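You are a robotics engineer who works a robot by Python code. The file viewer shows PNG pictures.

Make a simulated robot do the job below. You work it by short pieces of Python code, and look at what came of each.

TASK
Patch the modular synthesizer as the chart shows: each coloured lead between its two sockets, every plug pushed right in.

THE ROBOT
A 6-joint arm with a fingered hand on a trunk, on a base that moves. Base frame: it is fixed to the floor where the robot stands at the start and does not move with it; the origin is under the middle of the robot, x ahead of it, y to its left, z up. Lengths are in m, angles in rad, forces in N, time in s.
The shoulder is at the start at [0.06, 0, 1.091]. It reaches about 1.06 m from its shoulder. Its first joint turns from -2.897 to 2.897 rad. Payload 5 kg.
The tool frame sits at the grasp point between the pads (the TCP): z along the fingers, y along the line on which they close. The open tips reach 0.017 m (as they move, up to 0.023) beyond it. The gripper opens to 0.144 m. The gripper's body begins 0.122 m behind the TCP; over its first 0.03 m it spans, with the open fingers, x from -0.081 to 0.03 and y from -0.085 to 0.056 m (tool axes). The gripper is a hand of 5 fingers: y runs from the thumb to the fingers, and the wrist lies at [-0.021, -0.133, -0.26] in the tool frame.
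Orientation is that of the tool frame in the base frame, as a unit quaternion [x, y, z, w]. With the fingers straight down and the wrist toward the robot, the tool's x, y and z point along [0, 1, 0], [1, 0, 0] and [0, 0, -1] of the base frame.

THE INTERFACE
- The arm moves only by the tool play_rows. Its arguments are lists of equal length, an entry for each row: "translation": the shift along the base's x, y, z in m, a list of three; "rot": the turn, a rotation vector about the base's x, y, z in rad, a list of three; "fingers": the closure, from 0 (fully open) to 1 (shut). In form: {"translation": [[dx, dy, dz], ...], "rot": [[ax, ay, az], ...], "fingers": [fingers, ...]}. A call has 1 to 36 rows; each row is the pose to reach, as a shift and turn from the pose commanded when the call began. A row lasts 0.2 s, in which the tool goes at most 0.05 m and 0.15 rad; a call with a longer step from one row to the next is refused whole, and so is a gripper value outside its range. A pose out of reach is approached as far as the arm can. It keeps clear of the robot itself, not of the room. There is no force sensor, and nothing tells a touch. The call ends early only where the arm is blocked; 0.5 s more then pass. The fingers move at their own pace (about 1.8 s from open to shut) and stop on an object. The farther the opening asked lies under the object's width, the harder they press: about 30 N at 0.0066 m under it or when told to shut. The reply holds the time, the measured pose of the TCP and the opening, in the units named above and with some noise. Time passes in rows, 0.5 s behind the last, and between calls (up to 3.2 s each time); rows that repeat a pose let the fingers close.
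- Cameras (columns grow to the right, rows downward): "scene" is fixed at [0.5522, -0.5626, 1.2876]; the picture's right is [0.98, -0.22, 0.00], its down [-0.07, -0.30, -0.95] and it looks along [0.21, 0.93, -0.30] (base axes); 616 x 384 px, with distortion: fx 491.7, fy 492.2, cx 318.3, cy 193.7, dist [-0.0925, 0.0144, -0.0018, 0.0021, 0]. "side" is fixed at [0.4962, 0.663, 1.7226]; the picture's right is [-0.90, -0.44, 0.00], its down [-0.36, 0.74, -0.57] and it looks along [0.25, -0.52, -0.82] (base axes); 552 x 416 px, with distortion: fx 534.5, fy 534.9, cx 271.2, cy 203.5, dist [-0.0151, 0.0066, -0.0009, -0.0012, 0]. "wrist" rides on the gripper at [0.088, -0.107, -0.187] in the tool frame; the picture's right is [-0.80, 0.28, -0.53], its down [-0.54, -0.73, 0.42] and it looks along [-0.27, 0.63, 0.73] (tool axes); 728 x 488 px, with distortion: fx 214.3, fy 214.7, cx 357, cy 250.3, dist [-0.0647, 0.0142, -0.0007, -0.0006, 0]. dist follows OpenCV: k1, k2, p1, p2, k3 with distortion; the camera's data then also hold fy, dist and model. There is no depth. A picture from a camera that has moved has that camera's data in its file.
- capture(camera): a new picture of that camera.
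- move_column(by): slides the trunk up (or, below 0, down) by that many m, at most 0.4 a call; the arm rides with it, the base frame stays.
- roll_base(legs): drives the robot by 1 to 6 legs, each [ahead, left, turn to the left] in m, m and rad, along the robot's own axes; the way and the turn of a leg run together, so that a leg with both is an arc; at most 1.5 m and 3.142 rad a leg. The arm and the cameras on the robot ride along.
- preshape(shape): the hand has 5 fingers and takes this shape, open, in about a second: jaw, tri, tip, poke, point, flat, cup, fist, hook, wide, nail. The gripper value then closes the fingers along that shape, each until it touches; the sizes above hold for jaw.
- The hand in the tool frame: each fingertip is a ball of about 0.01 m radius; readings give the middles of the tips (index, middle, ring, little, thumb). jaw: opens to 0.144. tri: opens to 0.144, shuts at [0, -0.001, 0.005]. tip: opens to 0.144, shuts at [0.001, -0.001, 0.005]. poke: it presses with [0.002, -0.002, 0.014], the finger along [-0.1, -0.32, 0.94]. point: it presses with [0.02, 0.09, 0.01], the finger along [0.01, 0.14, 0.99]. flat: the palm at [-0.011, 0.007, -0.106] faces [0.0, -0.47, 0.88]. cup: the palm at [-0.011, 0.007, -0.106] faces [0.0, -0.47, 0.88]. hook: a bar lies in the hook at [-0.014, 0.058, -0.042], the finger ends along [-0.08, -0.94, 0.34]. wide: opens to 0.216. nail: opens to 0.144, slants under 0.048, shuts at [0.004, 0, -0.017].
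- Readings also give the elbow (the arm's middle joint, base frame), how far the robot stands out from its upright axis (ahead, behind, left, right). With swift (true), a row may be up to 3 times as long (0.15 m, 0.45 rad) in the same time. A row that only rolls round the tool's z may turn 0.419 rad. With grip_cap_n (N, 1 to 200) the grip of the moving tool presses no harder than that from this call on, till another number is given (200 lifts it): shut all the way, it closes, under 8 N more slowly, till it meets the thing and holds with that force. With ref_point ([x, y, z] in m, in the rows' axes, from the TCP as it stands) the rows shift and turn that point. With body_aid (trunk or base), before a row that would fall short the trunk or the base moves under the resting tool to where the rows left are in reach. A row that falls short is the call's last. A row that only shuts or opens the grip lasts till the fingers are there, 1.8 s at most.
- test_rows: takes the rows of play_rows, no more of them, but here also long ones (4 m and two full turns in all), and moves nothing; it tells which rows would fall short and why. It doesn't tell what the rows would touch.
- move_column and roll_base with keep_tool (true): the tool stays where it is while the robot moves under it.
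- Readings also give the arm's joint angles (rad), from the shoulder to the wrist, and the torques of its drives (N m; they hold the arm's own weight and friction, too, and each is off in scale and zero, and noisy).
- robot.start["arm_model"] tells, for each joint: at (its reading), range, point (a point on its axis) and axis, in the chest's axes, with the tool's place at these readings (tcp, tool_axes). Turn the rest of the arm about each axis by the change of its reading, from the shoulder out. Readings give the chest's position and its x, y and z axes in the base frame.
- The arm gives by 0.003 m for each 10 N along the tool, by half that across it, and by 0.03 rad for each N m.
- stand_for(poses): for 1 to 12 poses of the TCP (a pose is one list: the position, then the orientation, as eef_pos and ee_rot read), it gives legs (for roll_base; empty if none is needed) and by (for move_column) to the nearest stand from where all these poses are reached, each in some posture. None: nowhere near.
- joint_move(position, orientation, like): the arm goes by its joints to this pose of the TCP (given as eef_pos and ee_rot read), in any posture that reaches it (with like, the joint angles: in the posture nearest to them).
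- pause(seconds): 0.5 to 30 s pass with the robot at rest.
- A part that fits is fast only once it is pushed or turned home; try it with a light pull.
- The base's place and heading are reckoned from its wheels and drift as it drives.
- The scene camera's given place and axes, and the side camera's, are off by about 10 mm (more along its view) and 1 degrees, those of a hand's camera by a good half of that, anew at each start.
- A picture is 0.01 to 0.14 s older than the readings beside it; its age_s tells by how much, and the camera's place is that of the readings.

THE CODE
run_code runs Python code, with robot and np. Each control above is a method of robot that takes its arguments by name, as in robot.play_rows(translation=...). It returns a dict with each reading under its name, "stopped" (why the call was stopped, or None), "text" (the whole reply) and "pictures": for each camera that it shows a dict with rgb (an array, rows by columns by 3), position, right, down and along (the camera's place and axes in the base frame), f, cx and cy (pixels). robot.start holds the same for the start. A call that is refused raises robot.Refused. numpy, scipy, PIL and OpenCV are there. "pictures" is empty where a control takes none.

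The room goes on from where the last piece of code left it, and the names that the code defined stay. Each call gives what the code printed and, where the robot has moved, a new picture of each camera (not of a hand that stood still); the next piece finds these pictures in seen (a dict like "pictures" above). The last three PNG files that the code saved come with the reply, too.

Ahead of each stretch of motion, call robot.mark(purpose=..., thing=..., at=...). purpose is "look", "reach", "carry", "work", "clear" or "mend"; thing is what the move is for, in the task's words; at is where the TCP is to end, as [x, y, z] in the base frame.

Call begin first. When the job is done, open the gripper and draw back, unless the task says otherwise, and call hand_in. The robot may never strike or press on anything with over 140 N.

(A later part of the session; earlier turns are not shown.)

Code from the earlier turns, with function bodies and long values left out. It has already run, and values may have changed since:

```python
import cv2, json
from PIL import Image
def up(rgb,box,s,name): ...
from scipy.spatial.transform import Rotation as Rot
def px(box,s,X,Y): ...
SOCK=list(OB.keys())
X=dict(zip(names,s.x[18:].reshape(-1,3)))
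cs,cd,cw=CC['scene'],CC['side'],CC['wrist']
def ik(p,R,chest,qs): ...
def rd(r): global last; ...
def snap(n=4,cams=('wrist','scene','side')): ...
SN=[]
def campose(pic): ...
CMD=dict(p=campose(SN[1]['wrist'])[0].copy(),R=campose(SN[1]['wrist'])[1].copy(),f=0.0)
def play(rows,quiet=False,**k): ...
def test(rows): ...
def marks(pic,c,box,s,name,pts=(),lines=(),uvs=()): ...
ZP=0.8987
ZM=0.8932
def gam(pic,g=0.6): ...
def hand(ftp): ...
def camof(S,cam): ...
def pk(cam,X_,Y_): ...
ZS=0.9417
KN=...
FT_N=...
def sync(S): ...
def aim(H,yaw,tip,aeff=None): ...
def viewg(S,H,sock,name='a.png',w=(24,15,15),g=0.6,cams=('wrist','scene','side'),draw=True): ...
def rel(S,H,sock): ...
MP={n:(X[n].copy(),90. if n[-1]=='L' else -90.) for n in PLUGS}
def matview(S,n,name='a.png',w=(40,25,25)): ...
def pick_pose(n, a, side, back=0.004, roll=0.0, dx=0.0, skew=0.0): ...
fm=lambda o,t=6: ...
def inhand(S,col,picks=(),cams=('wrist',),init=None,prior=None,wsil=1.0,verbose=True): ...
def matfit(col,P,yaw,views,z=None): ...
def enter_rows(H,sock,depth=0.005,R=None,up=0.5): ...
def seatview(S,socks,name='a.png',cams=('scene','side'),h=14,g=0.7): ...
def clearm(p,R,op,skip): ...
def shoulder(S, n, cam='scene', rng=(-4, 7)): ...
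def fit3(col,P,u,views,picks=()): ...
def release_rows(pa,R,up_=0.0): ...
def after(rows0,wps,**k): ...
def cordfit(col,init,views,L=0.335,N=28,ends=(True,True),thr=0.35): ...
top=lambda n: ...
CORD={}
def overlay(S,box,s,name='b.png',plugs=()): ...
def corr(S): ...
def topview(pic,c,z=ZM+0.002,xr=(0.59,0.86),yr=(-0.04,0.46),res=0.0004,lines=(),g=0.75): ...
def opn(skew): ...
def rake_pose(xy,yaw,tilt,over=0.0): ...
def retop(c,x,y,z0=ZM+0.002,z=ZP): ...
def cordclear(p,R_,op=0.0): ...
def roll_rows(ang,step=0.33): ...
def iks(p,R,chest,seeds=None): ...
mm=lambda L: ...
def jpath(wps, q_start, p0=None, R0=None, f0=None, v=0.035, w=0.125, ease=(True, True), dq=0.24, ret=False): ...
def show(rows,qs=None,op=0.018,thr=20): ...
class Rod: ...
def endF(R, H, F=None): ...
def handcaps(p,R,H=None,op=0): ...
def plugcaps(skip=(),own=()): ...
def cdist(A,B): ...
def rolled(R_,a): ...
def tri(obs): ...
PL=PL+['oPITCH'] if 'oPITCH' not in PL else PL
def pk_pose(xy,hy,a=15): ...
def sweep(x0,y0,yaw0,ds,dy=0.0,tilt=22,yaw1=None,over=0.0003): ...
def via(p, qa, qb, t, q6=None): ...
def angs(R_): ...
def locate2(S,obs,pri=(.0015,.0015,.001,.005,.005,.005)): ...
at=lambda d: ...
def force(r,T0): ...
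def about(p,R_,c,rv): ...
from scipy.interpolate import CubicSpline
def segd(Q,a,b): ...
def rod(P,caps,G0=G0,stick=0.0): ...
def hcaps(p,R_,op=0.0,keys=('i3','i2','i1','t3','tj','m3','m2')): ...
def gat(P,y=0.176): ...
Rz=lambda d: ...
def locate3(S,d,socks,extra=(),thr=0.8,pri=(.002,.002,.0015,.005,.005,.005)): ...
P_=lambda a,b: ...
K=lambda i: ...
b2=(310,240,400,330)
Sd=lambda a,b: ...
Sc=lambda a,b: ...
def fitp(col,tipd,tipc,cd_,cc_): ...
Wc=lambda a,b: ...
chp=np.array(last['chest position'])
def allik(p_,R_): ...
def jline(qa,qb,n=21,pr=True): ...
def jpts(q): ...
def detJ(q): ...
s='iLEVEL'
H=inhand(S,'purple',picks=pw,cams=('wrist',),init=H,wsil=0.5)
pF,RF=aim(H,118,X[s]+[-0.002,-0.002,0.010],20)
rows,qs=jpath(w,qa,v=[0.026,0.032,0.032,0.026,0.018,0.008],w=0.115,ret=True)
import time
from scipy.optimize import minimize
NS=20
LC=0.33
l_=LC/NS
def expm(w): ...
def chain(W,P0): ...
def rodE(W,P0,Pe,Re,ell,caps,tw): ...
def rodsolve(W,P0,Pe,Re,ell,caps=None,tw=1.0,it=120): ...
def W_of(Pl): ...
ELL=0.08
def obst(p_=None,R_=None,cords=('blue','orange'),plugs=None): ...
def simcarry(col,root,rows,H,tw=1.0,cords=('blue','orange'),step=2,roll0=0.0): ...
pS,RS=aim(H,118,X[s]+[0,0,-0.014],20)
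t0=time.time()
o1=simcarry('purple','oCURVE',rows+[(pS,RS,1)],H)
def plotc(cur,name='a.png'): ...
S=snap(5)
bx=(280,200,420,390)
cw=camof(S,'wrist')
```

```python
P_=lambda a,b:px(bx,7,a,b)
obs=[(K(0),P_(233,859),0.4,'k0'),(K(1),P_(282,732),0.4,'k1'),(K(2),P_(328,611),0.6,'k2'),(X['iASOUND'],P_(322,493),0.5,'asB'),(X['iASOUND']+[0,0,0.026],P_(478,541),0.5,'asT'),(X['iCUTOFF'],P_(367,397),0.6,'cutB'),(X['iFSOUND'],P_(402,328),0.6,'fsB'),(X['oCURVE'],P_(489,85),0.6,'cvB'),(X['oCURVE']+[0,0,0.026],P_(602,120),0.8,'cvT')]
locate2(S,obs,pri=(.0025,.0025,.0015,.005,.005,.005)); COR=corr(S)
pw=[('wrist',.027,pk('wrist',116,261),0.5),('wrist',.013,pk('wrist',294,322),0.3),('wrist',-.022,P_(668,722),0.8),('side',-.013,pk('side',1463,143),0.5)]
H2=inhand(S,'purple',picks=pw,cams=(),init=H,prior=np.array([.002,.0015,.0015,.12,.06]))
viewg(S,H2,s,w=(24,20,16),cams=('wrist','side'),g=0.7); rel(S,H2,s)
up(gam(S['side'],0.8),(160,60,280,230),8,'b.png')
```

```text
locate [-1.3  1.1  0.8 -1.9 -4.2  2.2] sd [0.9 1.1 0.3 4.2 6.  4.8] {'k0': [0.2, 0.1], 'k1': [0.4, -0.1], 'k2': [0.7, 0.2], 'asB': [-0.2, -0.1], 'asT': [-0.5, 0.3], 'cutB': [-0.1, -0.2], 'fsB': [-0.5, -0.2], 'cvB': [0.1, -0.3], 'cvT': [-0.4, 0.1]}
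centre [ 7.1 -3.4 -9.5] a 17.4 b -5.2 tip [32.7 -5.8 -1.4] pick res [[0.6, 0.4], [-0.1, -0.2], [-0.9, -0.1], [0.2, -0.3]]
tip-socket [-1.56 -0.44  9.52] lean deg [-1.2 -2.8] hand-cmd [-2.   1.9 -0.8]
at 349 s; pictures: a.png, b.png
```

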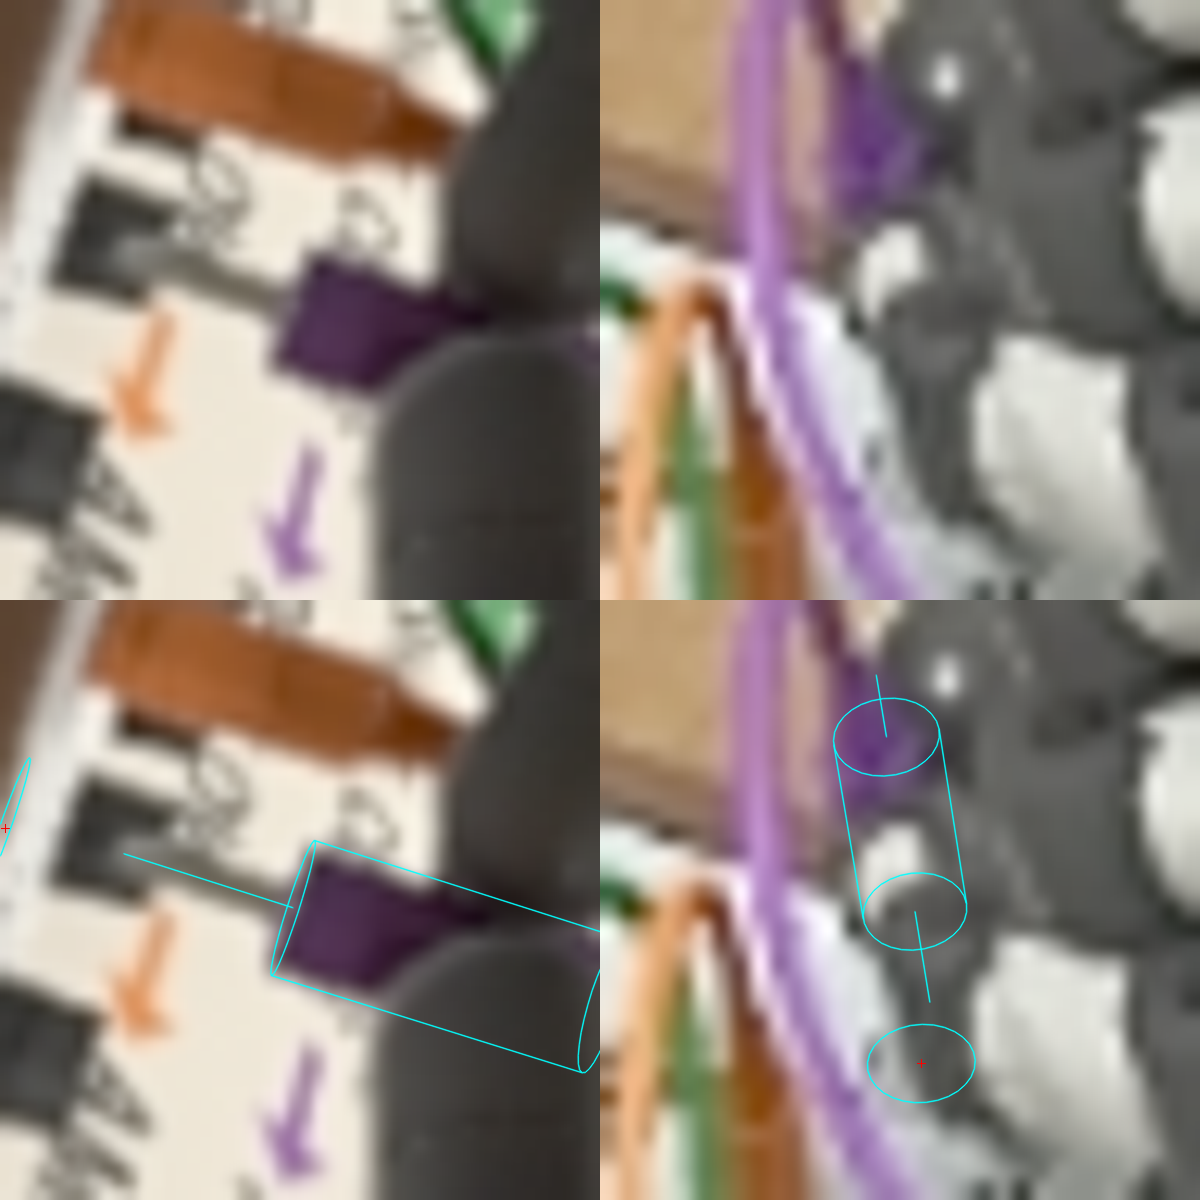

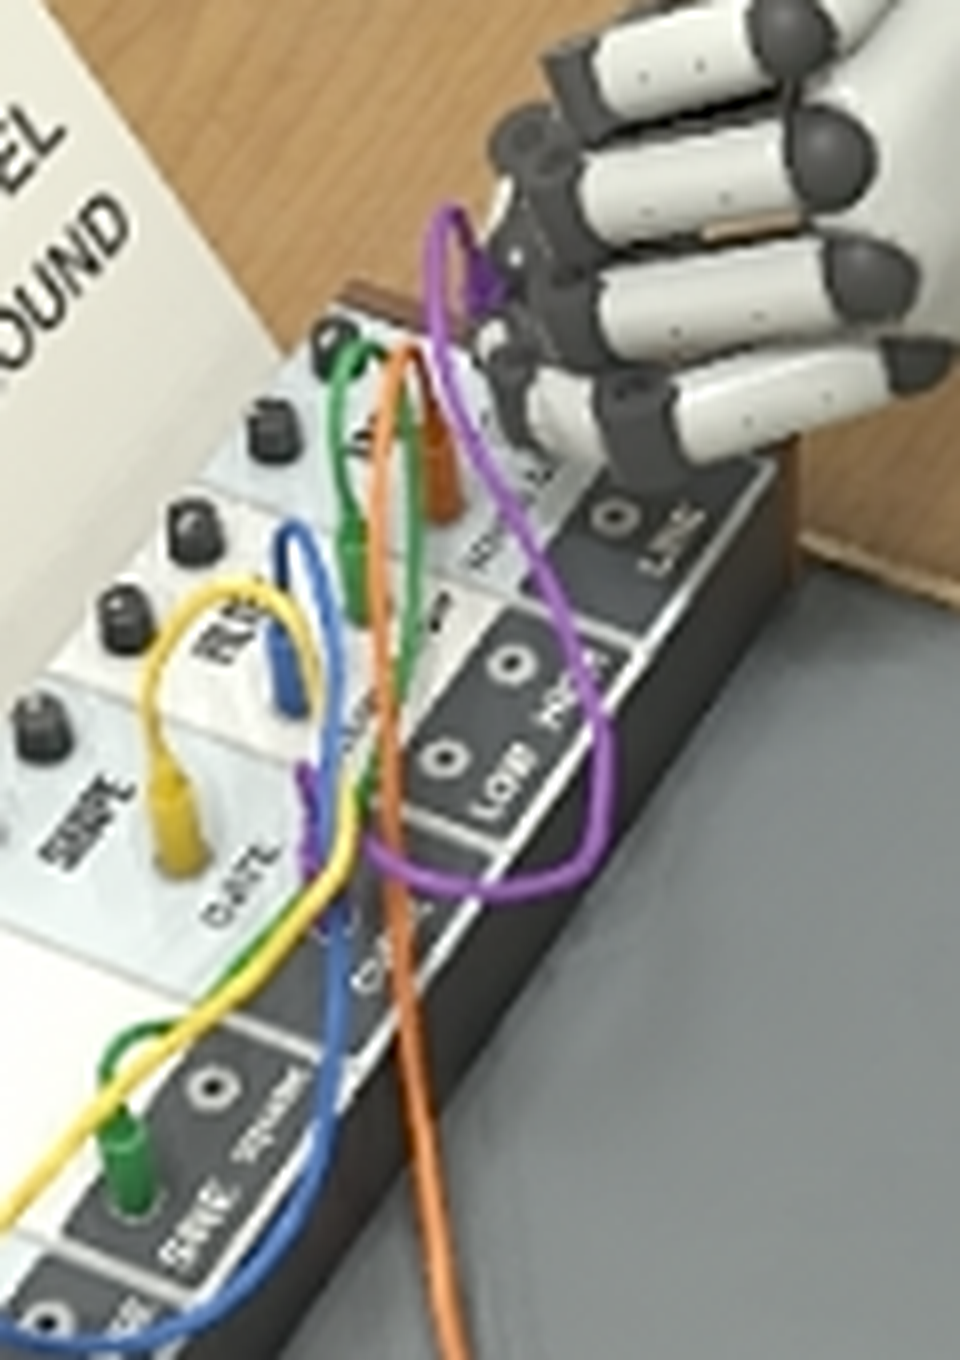

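```python
H=(H2[0]+[0.0003,0,0],H2[1]); sync(S); R=CMD['R'].copy(); T0=np.array(S['r']['joint torques'])
rows,upr=enter_rows(H,s); rows.append((upr+[0,0,-0.0075],R,1))
robot.mark(purpose='work',thing='push the purple plug into AMP: LEVEL',at=(upr-[0,0,0.014]).tolist())
r=play(rows); print(force(r,T0))
S=snap(4); cw=camof(S,'wrist')
up(gam(S['wrist'],0.5),b2,13,'b.png')
```

```text
t 350.6 rows 6 pos [0.922  0.0261 0.9648] err mm [ 2.  -1.8 -0.3] rot err [ 0.004  0.004 -0.003] open 0.0024 idx [ 0.0044  0.0099 -0.0156] thumb [ 0.0018 -0.0139 -0.0175] q [0.737, 0.97, 0.0, 0.7, -0.951, -2.388, 0.983] chest [0.1767, 0.2794, 0.9]
[ 0.9504 -1.1146  2.5077]
at 351 s; pictures: scene, wrist, side, b.png
```

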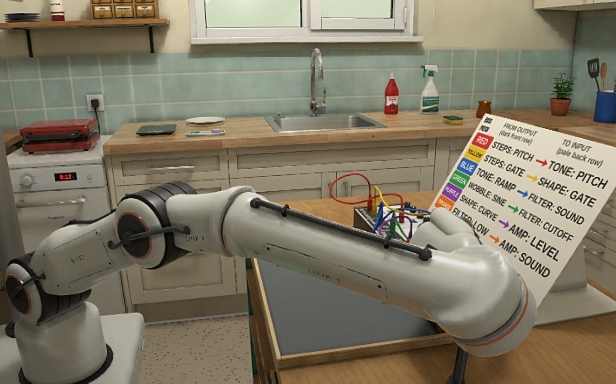

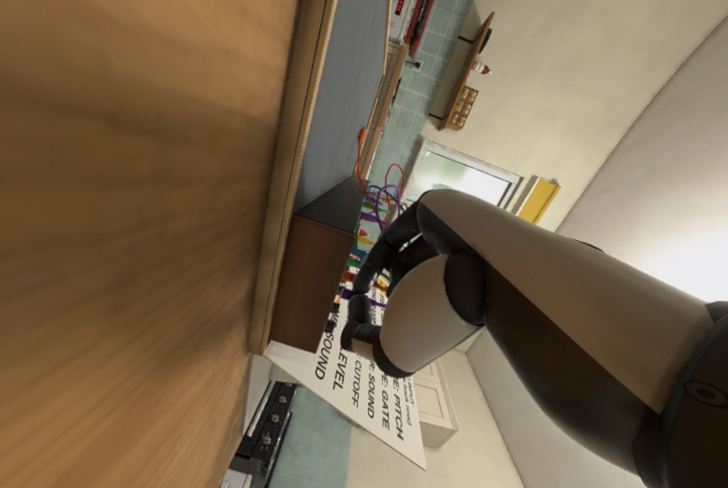

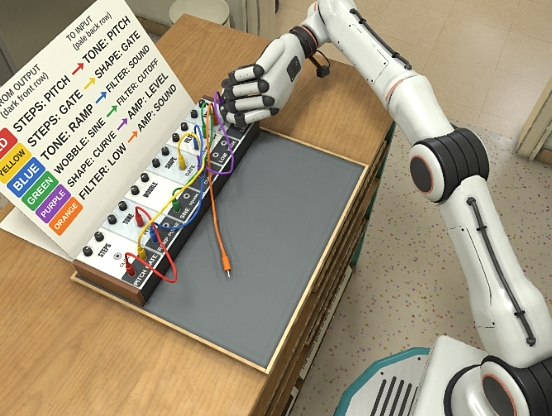

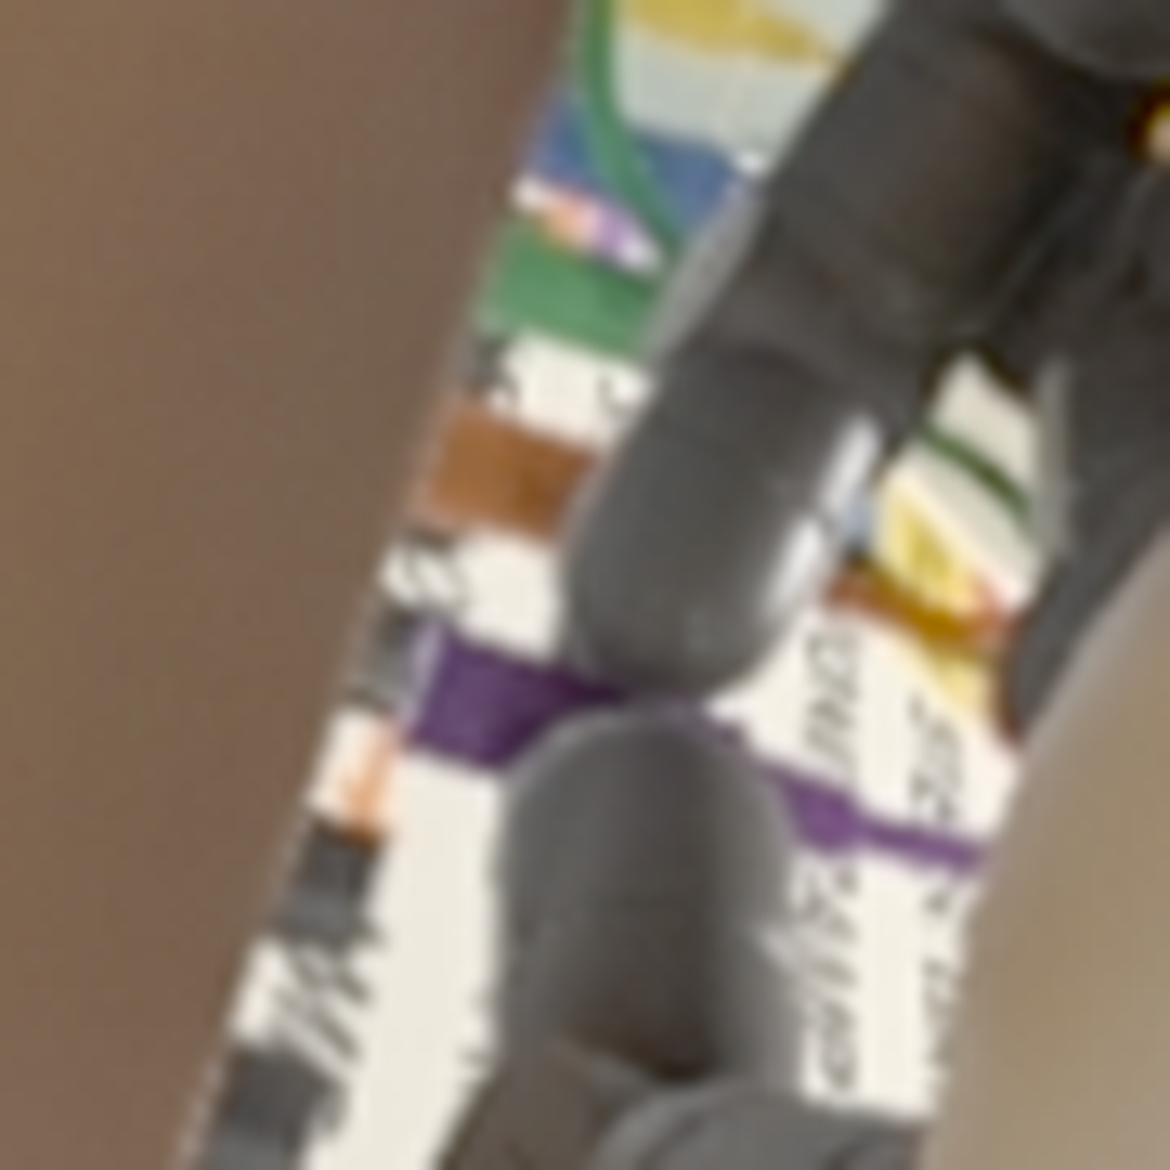

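```python
r=play([(CMD['p'],R,1.0)],grip_cap_n=21,quiet=True)
r=play([(upr+np.array([0.0005+0.001*k,-0.0005,-d*1e-3]),R,1.0) for d,k in ((10,0),(14,0.3),(18,0.7),(21.5,1),(24,1))]); print(force(r,T0))
S=snap(4)
pic=S['wrist']; pic['orig']={k:np.array(pic[k]) for k in('position','right','down','along')}; pic['position']=pic['orig']['position']+COR
cw=camof(S,'wrist')
marks(dict(rgb=gam(S['wrist'],0.5)),cw,b2,13,'b.png',pts=[X[s]+[0,0,h] for h in (0,0.026,0.035)]+[X[n]+[0,0,h] for n in ('iASOUND','iCUTOFF') for h in (0.026,0.035)]+[np.array(k)+[0,0,0.014] for k in KN])
seatview(S,[s,'iASOUND'],cams=('side',),name='a.png',h=18)
```

```text
t 352.2 rows 5 pos [0.9211 0.0259 0.954 ] err mm [-0.4 -1.5  5.4] rot err [ 0.001  0.001 -0.004] open 0.0017 idx [ 0.007   0.0097 -0.0158] thumb [ 0.001  -0.0132 -0.0186] q [0.737, 0.974, 0.0, 0.723, -0.97, -2.37, 0.942] chest [0.1764, 0.2786, 0.9004]
[ 0.3535 -3.0004 10.8274]
at 352 s; pictures: scene, wrist, side, b.png, a.png
```

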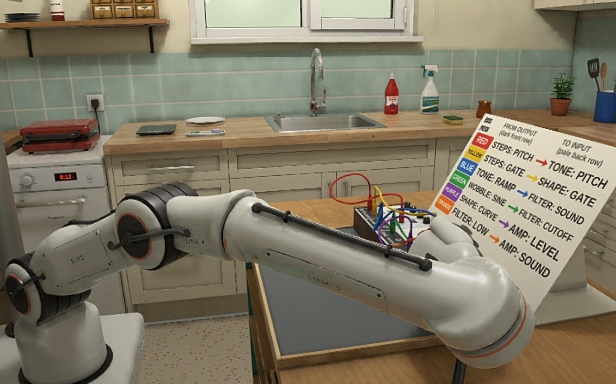

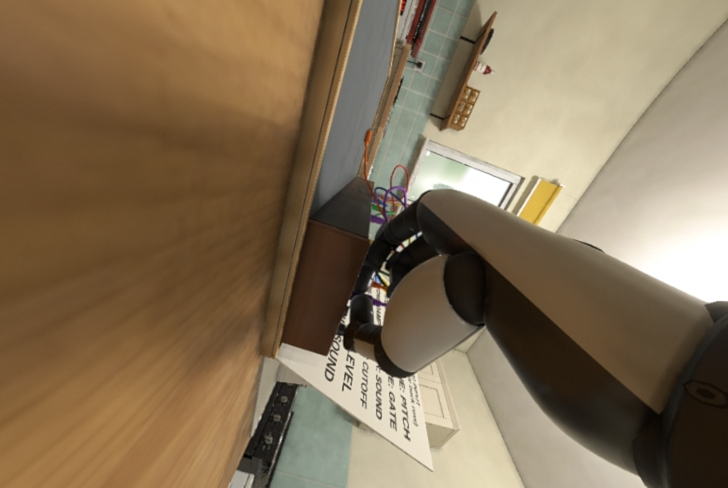

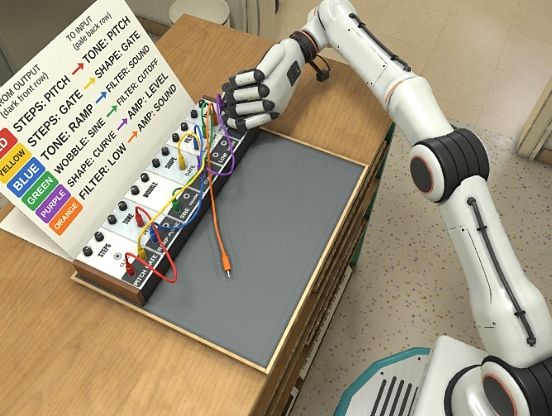

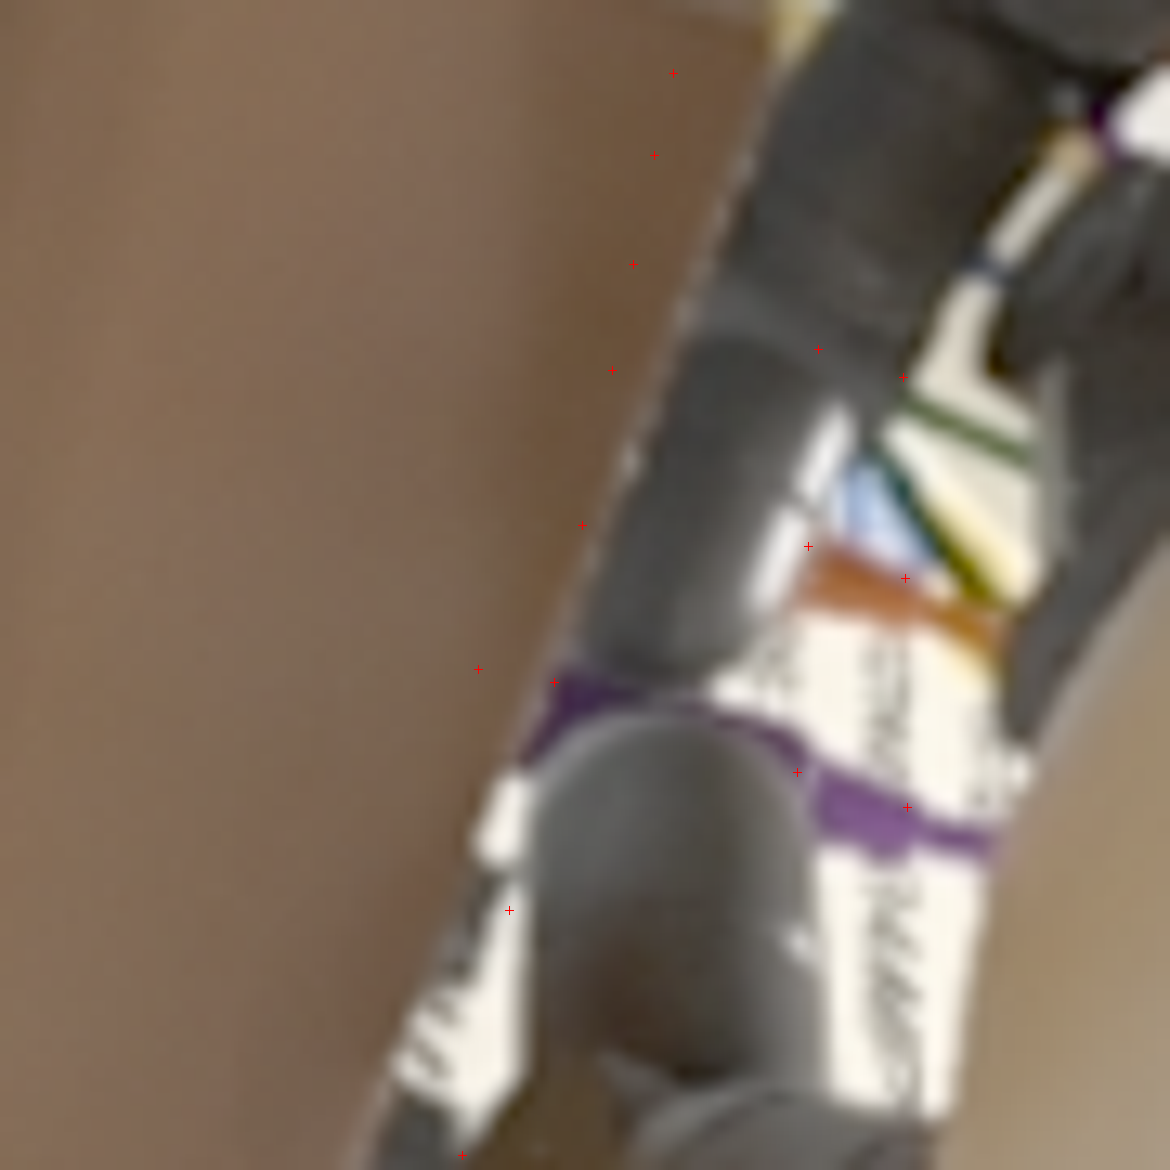

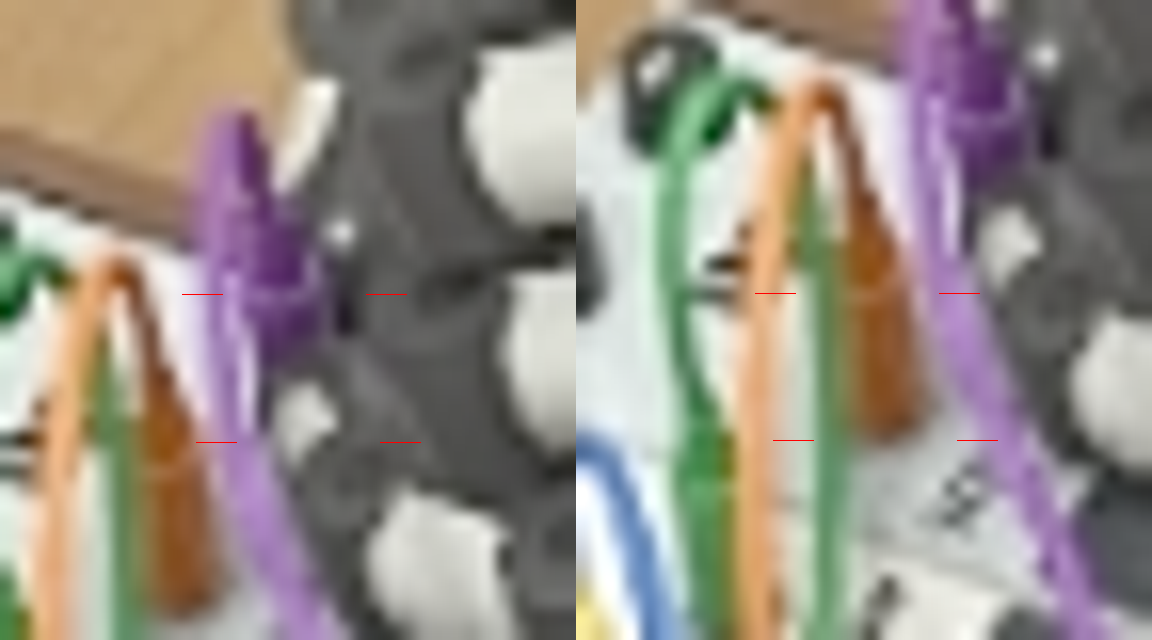

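```python
if s not in PL: PL.append(s)
Sh=SN[-3]
up(gam(Sh['wrist'],0.55),(335,150,425,250),12,'a.png'); up(gam(S['wrist'],0.5),(335,150,425,250),12,'b.png')
a=marks(dict(rgb=gam(S['side'],0.8)),cd,(160,70,280,230),7,None); b=marks(dict(rgb=gam(S['scene'],0.7)),cs,(350,180,470,260),14,None)
Image.fromarray(np.concatenate([a,b],1)).save('c.png')
```

```text
at 352 s; pictures: a.png, b.png
```

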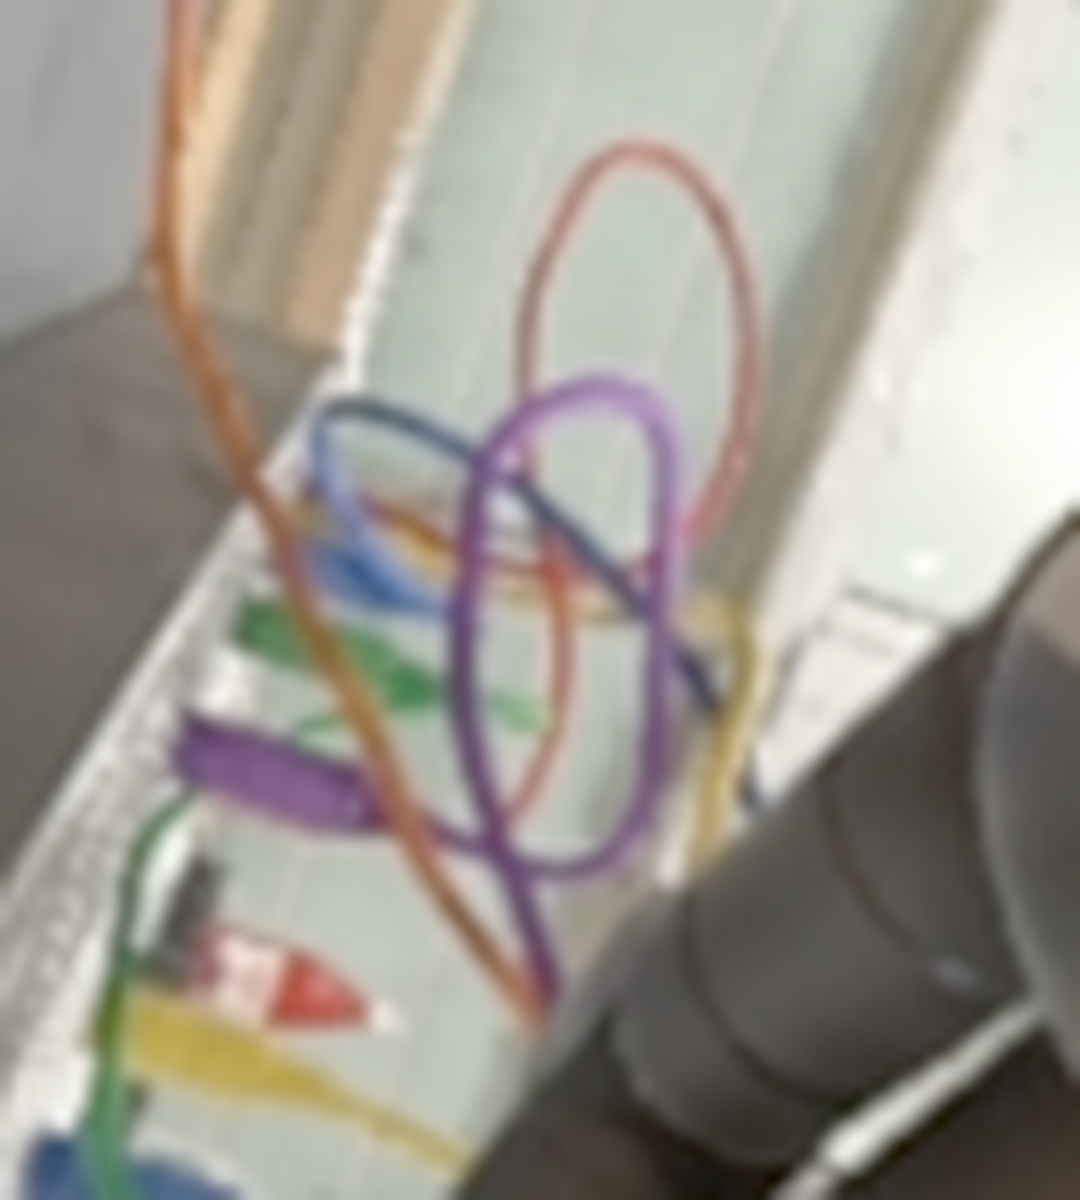

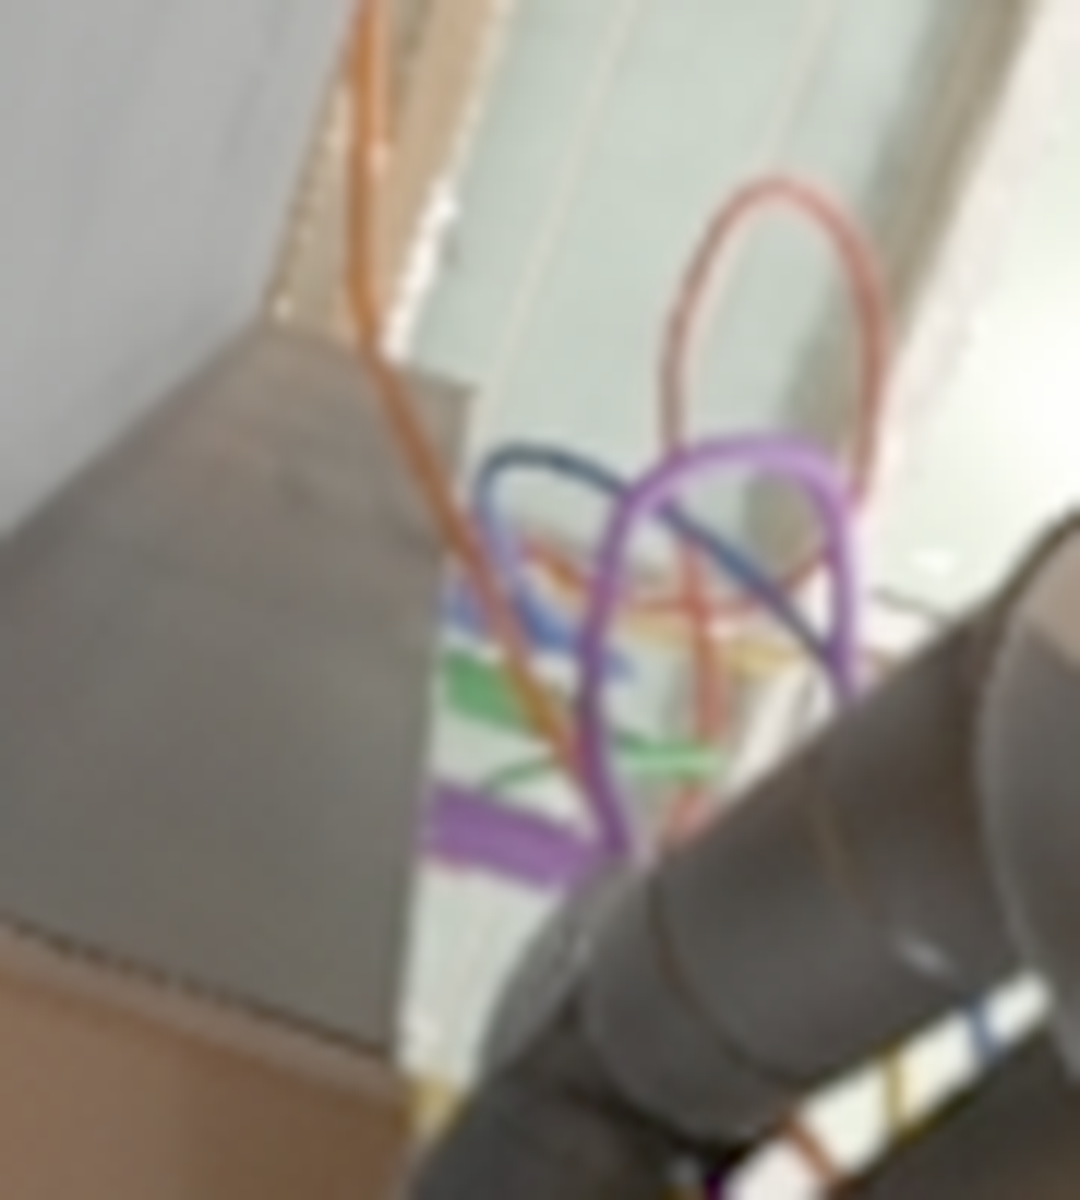

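```python
V3=[(S['side'],cd),(S['scene'],cs),(S['wrist'],camof(S,'wrist'))]
Z=lambda x,y,h:[x*1e-3,y*1e-3,ZS+h*1e-3]
ini=[Z(871,176,35),Z(869,177,58),Z(845,180,68),Z(812,172,62),Z(800,150,42),Z(820,115,33),Z(850,80,40),Z(882,50,56),Z(905,26,58),Z(911.4,20,35)]
CORD['purple']=cordfit('purple',ini,V3[::2],L=0.33); print(((CORD['purple']-[0,0,ZS])*1e3).round(0).astype(int).tolist())
a=marks(dict(rgb=gam(S['side'],0.8)),cd,(160,70,280,230),5,None,lines=[CORD['purple']]); b=marks(dict(rgb=gam(S['scene'],0.7)),cs,(360,185,460,265),10,None,lines=[CORD['purple']]); c_=marks(dict(rgb=gam(S['wrist'],0.5)),V3[2][1],(350,160,430,320),5,None,lines=[CORD['purple']])
Image.fromarray(np.concatenate([a,c_],1)).save('a.png'); Image.fromarray(b).save('b.png')
print(matfit('orange',*MP['orangeL'],[(S['side'],cd)]))
```

```text
purple len 0.297
[[871, 176, 35], [869, 180, 45], [863, 186, 52], [854, 191, 55], [843, 195, 55], [833, 196, 52], [824, 193, 47], [818, 187, 41], [814, 178, 37], [813, 168, 35], [813, 157, 35], [816, 146, 36], [820, 137, 34], [827, 129, 31], [833, 121, 26], [840, 114, 21], [846, 106, 17], [852, 97, 13], [859, 89, 9], [866, 80, 7], [874, 72, 6], [882, 65, 6], [890, 57, 7], [899, 49, 8], [905, 41, 12], [910, 32, 17], [912, 24, 25], [912, 20, 35]]
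(array([0.7552, 0.2985, 0.8987]), 130.82167605007842, 0.06502306100785799)
at 352 s; pictures: a.png, b.png
```

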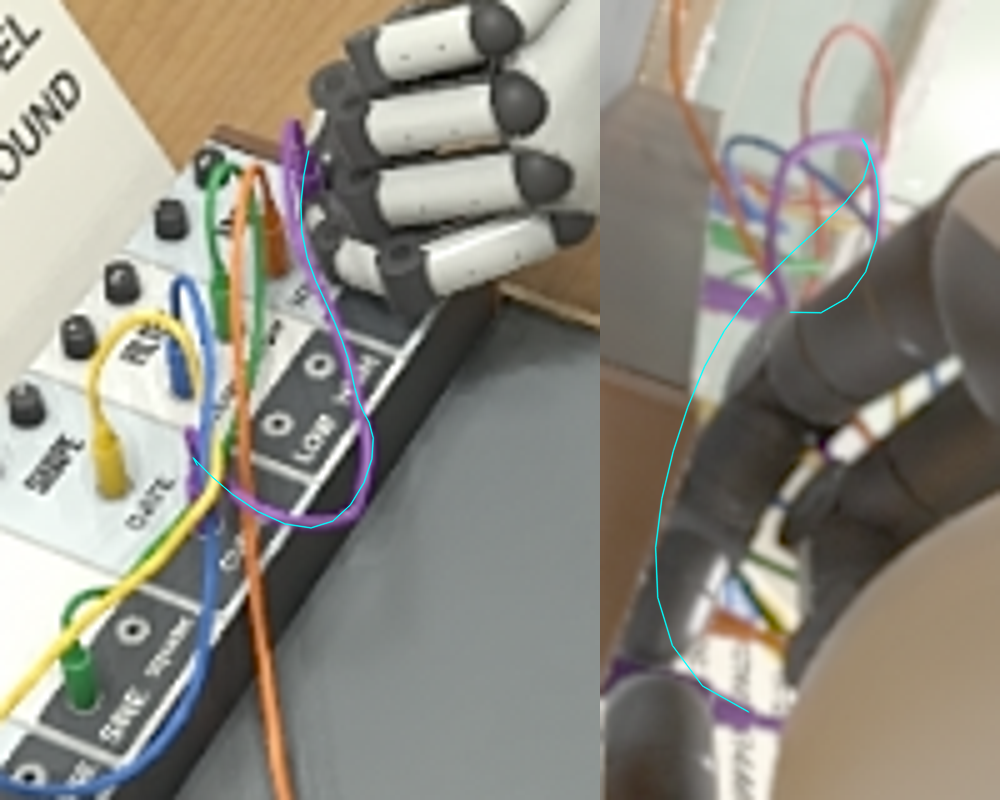

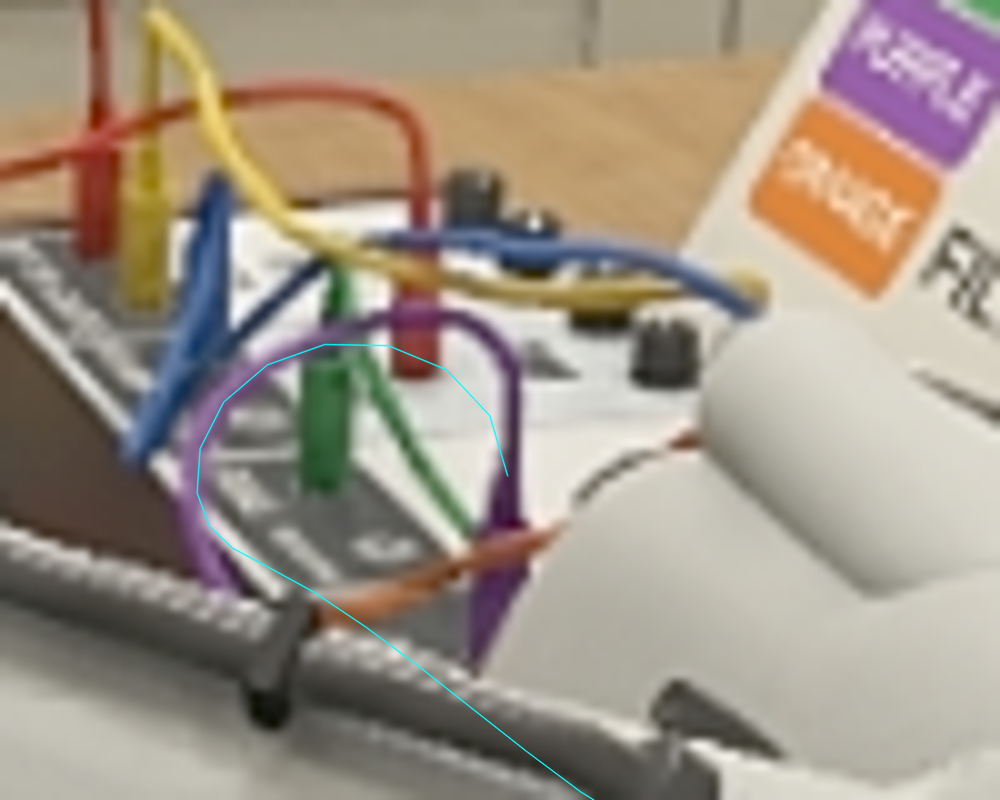

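```python
ini=np.array([Z(871,176,35),Z(869,179,55),Z(845,190,64),Z(818,188,52),Z(810,165,33),Z(820,130,25),Z(848,85,32),Z(882,50,52),Z(905,26,56),Z(911.4,20,35)]); s_=np.r_[0,np.cumsum(np.linalg.norm(np.diff(ini,axis=0),axis=1))]; CORD['purple']=CubicSpline(s_,ini)(np.linspace(0,s_[-1],28))
MP['orangeL']=(np.array([0.7552,0.2985,ZP]),130.8)
for sk in (-28,-22,-15):
  for ro in (0,6):
    pP,RP=pick_pose('orangeL',15,1,0.0058,ro,0,sk); print(sk,ro,fm(clearm(pP,RP,0.02,'orangeL'),25),fm(cordclear(pP,RP,0.02),25),fm(cordclear(pP+[0,0,0.034],RP,0.0),25))
pP,RP=pick_pose('orangeL',15,1,0.0058,0,0,-22); fP=0.86; hov=pP+[-0.004,0,0.022]
pa=0.5*(campose(S['wrist'])[0]-COR+S['p'])+COR; R=CMD['R'].copy(); print(pa,CMD['p'])
rel_=release_rows(pa,R); e0=rel_[-1][0]
qa,_=ik(e0,R,chp,last['joint angles']); qb,_=ik(hov,RP,chp,[0.25,0.04,0,1.92,-2.12,-1.04,2.48])
w=[(e0-R[:,2]*0.035+[0,-0.003,0],R,0.87)]
for p_,t in (((0.835,-0.005,1.0),0.12),((0.765,0.07,1.005),0.35),((0.725,0.19,0.975),0.68),(hov+[-0.022,-0.012,0.018],0.93)):
    a,R_,q=via(np.array(p_),qa,qb,t); w.append((a,R_,fP,q)); print(angs(R_),q.round(2))
w+=[(hov,RP,fP,qb)]
rows,qs=jpath(w,qa,*rel_[-1],v=[0.015,0.03,0.036,0.036,0.028,0.012],w=0.135,ease=(False,True),dq=0.25,ret=True)
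show(rows,qs,thr=25); test(rel_+rows)
```

```text
-28 0 {'mat': (1.4, 't3'), 'case': (8.8, 'i1')} {'blue': (5.5, 'r1'), 'purple': (7.4, 'palmB'), 'orange': (2.5, 'r1')} {'blue': (11.6, 'r1'), 'yellow': (14.3, 'r1'), 'purple': (16.4, 'palmB')}
-28 6 {'mat': (-0.3, 't3'), 'case': (13.4, 'i1')} {'blue': (12.7, 'r1'), 'purple': (11.2, 'palmB'), 'orange': (6.1, 'r1')} {'blue': (15.1, 'r1'), 'yellow': (23.2, 'r1'), 'purple': (22.7, 'l1')}
-22 0 {'mat': (1.4, 't3'), 'case': (10.4, 'i1')} {'blue': (1.0, 'r1'), 'yellow': (21.2, 'palmB'), 'purple': (8.4, 'palmB'), 'orange': (4.9, 'l1')} {'blue': (9.4, 'r1'), 'yellow': (9.1, 'r1'), 'purple': (14.8, 'palmB')}
-22 6 {'mat': (-0.3, 't3'), 'case': (14.9, 'i1')} {'blue': (7.9, 'r1'), 'yellow': (24.8, 'r1'), 'purple': (8.7, 'palmB'), 'orange': (8.1, 'r2')} {'blue': (12.1, 'r1'), 'yellow': (17.7, 'r1'), 'purple': (19.0, 'palmB')}
-15 0 {'mat': (1.4, 't3'), 'case': (13.2, 'i1')} {'blue': (-5.9, 'palmB'), 'yellow': (15.1, 'palmB'), 'purple': (9.2, 'palmB'), 'orange': (4.8, 'l1')} {'blue': (2.7, 'l1'), 'yellow': (1.9, 'palmB'), 'purple': (16.9, 'palmB')}
-15 6 {'mat': (-0.3, 't3'), 'case': (17.4, 'i1')} {'blue': (2.9, 'palmB'), 'yellow': (18.6, 'palmB'), 'purple': (10.1, 'palmB'), 'orange': (7.6, 'l1')} {'blue': (7.1, 'l1'), 'yellow': (10.3, 'palmB'), 'purple': (17.9, 'palmB')}
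[0.9207 0.0263 0.9542] [0.9215 0.0274 0.9486]
yaw 100 tilt -54 roll 18 [ 0.85  0.65  0.    1.11 -1.09 -2.24  1.18]
yaw 70 tilt -22 roll 26 [ 0.81  0.28  0.    1.53 -1.37 -1.93  1.54]
yaw 37 tilt 6 roll 14 [ 0.59 -0.02  0.    1.84 -1.77 -1.48  2.07]
yaw 23 tilt 14 roll 3 [ 0.32 -0.07  0.    1.95 -2.08 -1.14  2.46]
0 [0.906 0.018 0.97 ] 0.88 [ 0.75  0.96  0.71 -0.91 -2.46  1.  ] 0 {'purple': (12.1, 'i2')} {}
1 [0.894 0.01  0.975] 0.87 [ 0.77  0.94  0.73 -0.89 -2.48  1.02] 0 {'purple': (20.5, 'i2')} {}
2 [ 0.878 -0.002  0.985] 0.87 [ 0.8   0.88  0.81 -0.92 -2.45  1.06] 0 {} {}
3 [ 0.863 -0.009  0.992] 0.86 [ 0.83  0.8   0.91 -0.97 -2.38  1.09] 0 {} {}
4 [ 0.848 -0.01   0.996] 0.86 [ 0.84  0.72  1.02 -1.03 -2.31  1.13] 0 {} {}
5 [ 0.834 -0.004  1.   ] 0.86 [ 0.85  0.64  1.12 -1.09 -2.23  1.18] 0 {} {}
6 [0.819 0.009 1.004] 0.86 [ 0.85  0.56  1.22 -1.15 -2.16  1.25] 0 {} {}
7 [0.804 0.026 1.007] 0.86 [ 0.84  0.48  1.31 -1.21 -2.1   1.32] 0 {} {}
8 [0.788 0.043 1.007] 0.86 [ 0.83  0.4   1.4  -1.27 -2.04  1.4 ] 0 {} {}
9 [0.774 0.06  1.007] 0.86 [ 0.82  0.33  1.48 -1.33 -1.97  1.49] 0 {} {}
10 [0.76  0.076 1.004] 0.86 [ 0.81  0.26  1.55 -1.39 -1.9   1.57] 0 {} {}
11 [0.749 0.097 1.002] 0.86 [ 0.78  0.19  1.62 -1.47 -1.82  1.67] 0 {} {}
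12 [0.74  0.123 0.998] 0.86 [ 0.74  0.12  1.69 -1.55 -1.73  1.77] 0 {} {}
13 [0.732 0.151 0.993] 0.86 [ 0.68  0.05  1.76 -1.63 -1.63  1.89] 0 {} {}
14 [0.726 0.177 0.983] 0.86 [ 0.62  0.    1.81 -1.72 -1.53  2.  ] 0 {} {}
15 [0.725 0.201 0.967] 0.86 [ 0.56 -0.03  1.86 -1.81 -1.43  2.12] 0 {} {}
16 [0.725 0.225 0.953] 0.86 [ 0.49 -0.04  1.89 -1.89 -1.35  2.22] 0 {} {}
17 [0.727 0.25  0.941] 0.86 [ 0.42 -0.05  1.92 -1.96 -1.27  2.32] 0 {} {}
18 [0.73  0.274 0.93 ] 0.86 [ 0.35 -0.06  1.94 -2.04 -1.18  2.42] 0 {} {}
19 [0.738 0.289 0.924] 0.86 [ 0.29 -0.06  1.95 -2.11 -1.11  2.5 ] 0 {} {}
20 [0.745 0.294 0.916] 0.86 [ 0.27 -0.04  1.94 -2.14 -1.07  2.55] 0 {'blue': (21.1, 'r1'), 'yellow': (22.3, 'r1'), 'purple': (20.7, 'palmB')} {}
21 [0.752 0.295 0.911] 0.86 [ 0.26 -0.02  1.93 -2.16 -1.05  2.57] 0 {'blue': (13.5, 'r1'), 'yellow': (15.6, 'r1'), 'purple': (14.3, 'palmB'), 'orange': (24.9, 'i3')} {}
22 [0.755 0.295 0.909] 0.86 [ 0.25 -0.01  1.92 -2.16 -1.05  2.57] 0 {'blue': (10.1, 'r1'), 'yellow': (12.9, 'r1'), 'purple': (11.4, 'palmB'), 'orange': (23.0, 'i3')} {}
every row is in reach
fingertips at the last pose, as now bent (base frame): [[0.765, 0.3, 0.926], [0.764, 0.262, 0.987], [0.77, 0.236, 0.989], [0.774, 0.22, 0.992], [0.745, 0.286, 0.927]]
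at 352 s; pictures: scene, wrist, side
```

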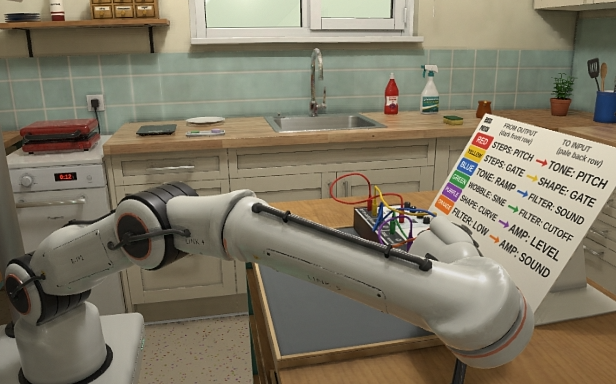

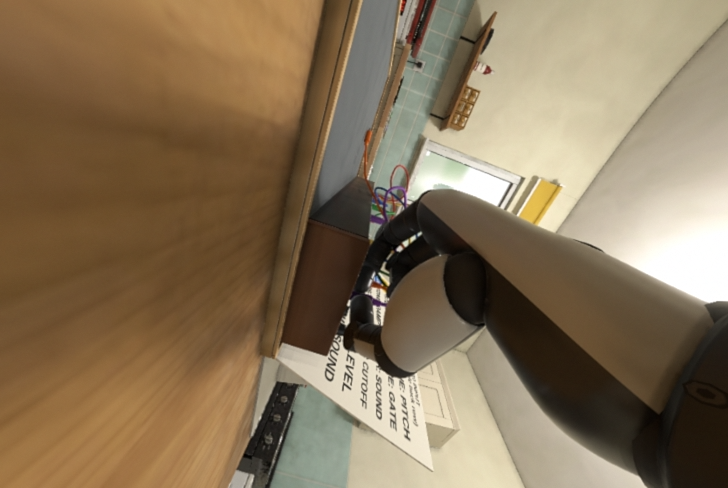

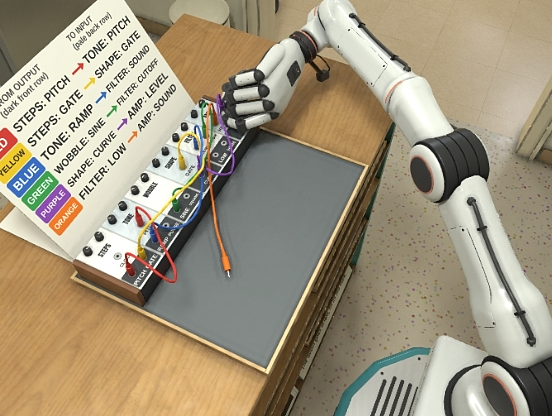

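```python
pP,RP=pick_pose('orangeL',15,1,0.0058,0,0,-18); fP=0.85; hov=pP+[-0.003,0,0.022]; qb,_=ik(hov,RP,chp,qb)
w=[(e0-R[:,2]*0.035+[0,-0.003,0],R,0.87)]
for p_,t in (((0.835,-0.005,1.0),0.12),((0.765,0.07,1.005),0.35),((0.725,0.19,0.975),0.68),(hov+[-0.022,-0.012,0.018],0.93)):
    a,R_,q=via(np.array(p_),qa,qb,t); w.append((a,R_,fP,q))
w+=[(hov,RP,fP,qb)]
rows,qs=jpath(w,qa,*rel_[-1],v=[0.015,0.03,0.036,0.036,0.028,0.012],w=0.135,ease=(False,True),dq=0.25,ret=True)
robot.mark(purpose='clear',thing='purple plug in AMP: LEVEL',at=rows[2][0].tolist())
r=play(rel_+rows[:3],quiet=True)
robot.mark(purpose='reach',thing='orange lead, second plug',at=pP.tolist())
r=play(rows[3:])
S=snap(5)
print({n:(shoulder(S,n,'scene'),shoulder(S,n,'side')) for n in PL})
seatview(S,['iLEVEL','iASOUND','iCUTOFF','oCURVE','iFSOUND'],name='b.png')
up(gam(S['scene'],0.7),(350,170,510,310),9,'c.png')
matview(S,'orangeL',w=(30,25,25))
```

```text
t 359.1 rows 20 pos [0.7577 0.2938 0.9073] err mm [ 1.7 -1.2 -1.8] rot err [ 0.002 -0.001  0.006] open 0.0209 idx [ 0.0048  0.0209 -0.0153] thumb [ 0.0027 -0.0221 -0.0173] q [0.272, 0.026, 0.0, 1.883, -2.117, -1.115, 2.515] chest [0.1758, 0.2787, 0.8998]
{'iCUTOFF': ((-4.0, 13.6), (1.25, 12.5)), 'oSINE': ((0.5, 13.4), (0.75, 21.2)), 'iFSOUND': ((3.75, 13.5), (1.25, 10.7)), 'oRAMP': ((-1.25, 8.9), (1.5, 19.1)), 'iGATE': ((-0.5, 14.6), (0.5, 8.0)), 'iPITCH': ((6.25, 17.8), (0.5, 8.3)), 'oGATE': ((-2.5, 14.3), (1.5, 19.3)), 'oPITCH': ((-4.0, 11.8), (1.5, 26.9)), 'oCURVE': ((-1.0, 18.1), (-4.0, 24.8)), 'iASOUND': ((0.0, 21.4), (-0.25, 8.8)), 'iLEVEL': ((0.25, 7.9), (-0.25, 23.4))}
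at 359 s; pictures: scene, wrist, side, b.png, c.png, a.png
```

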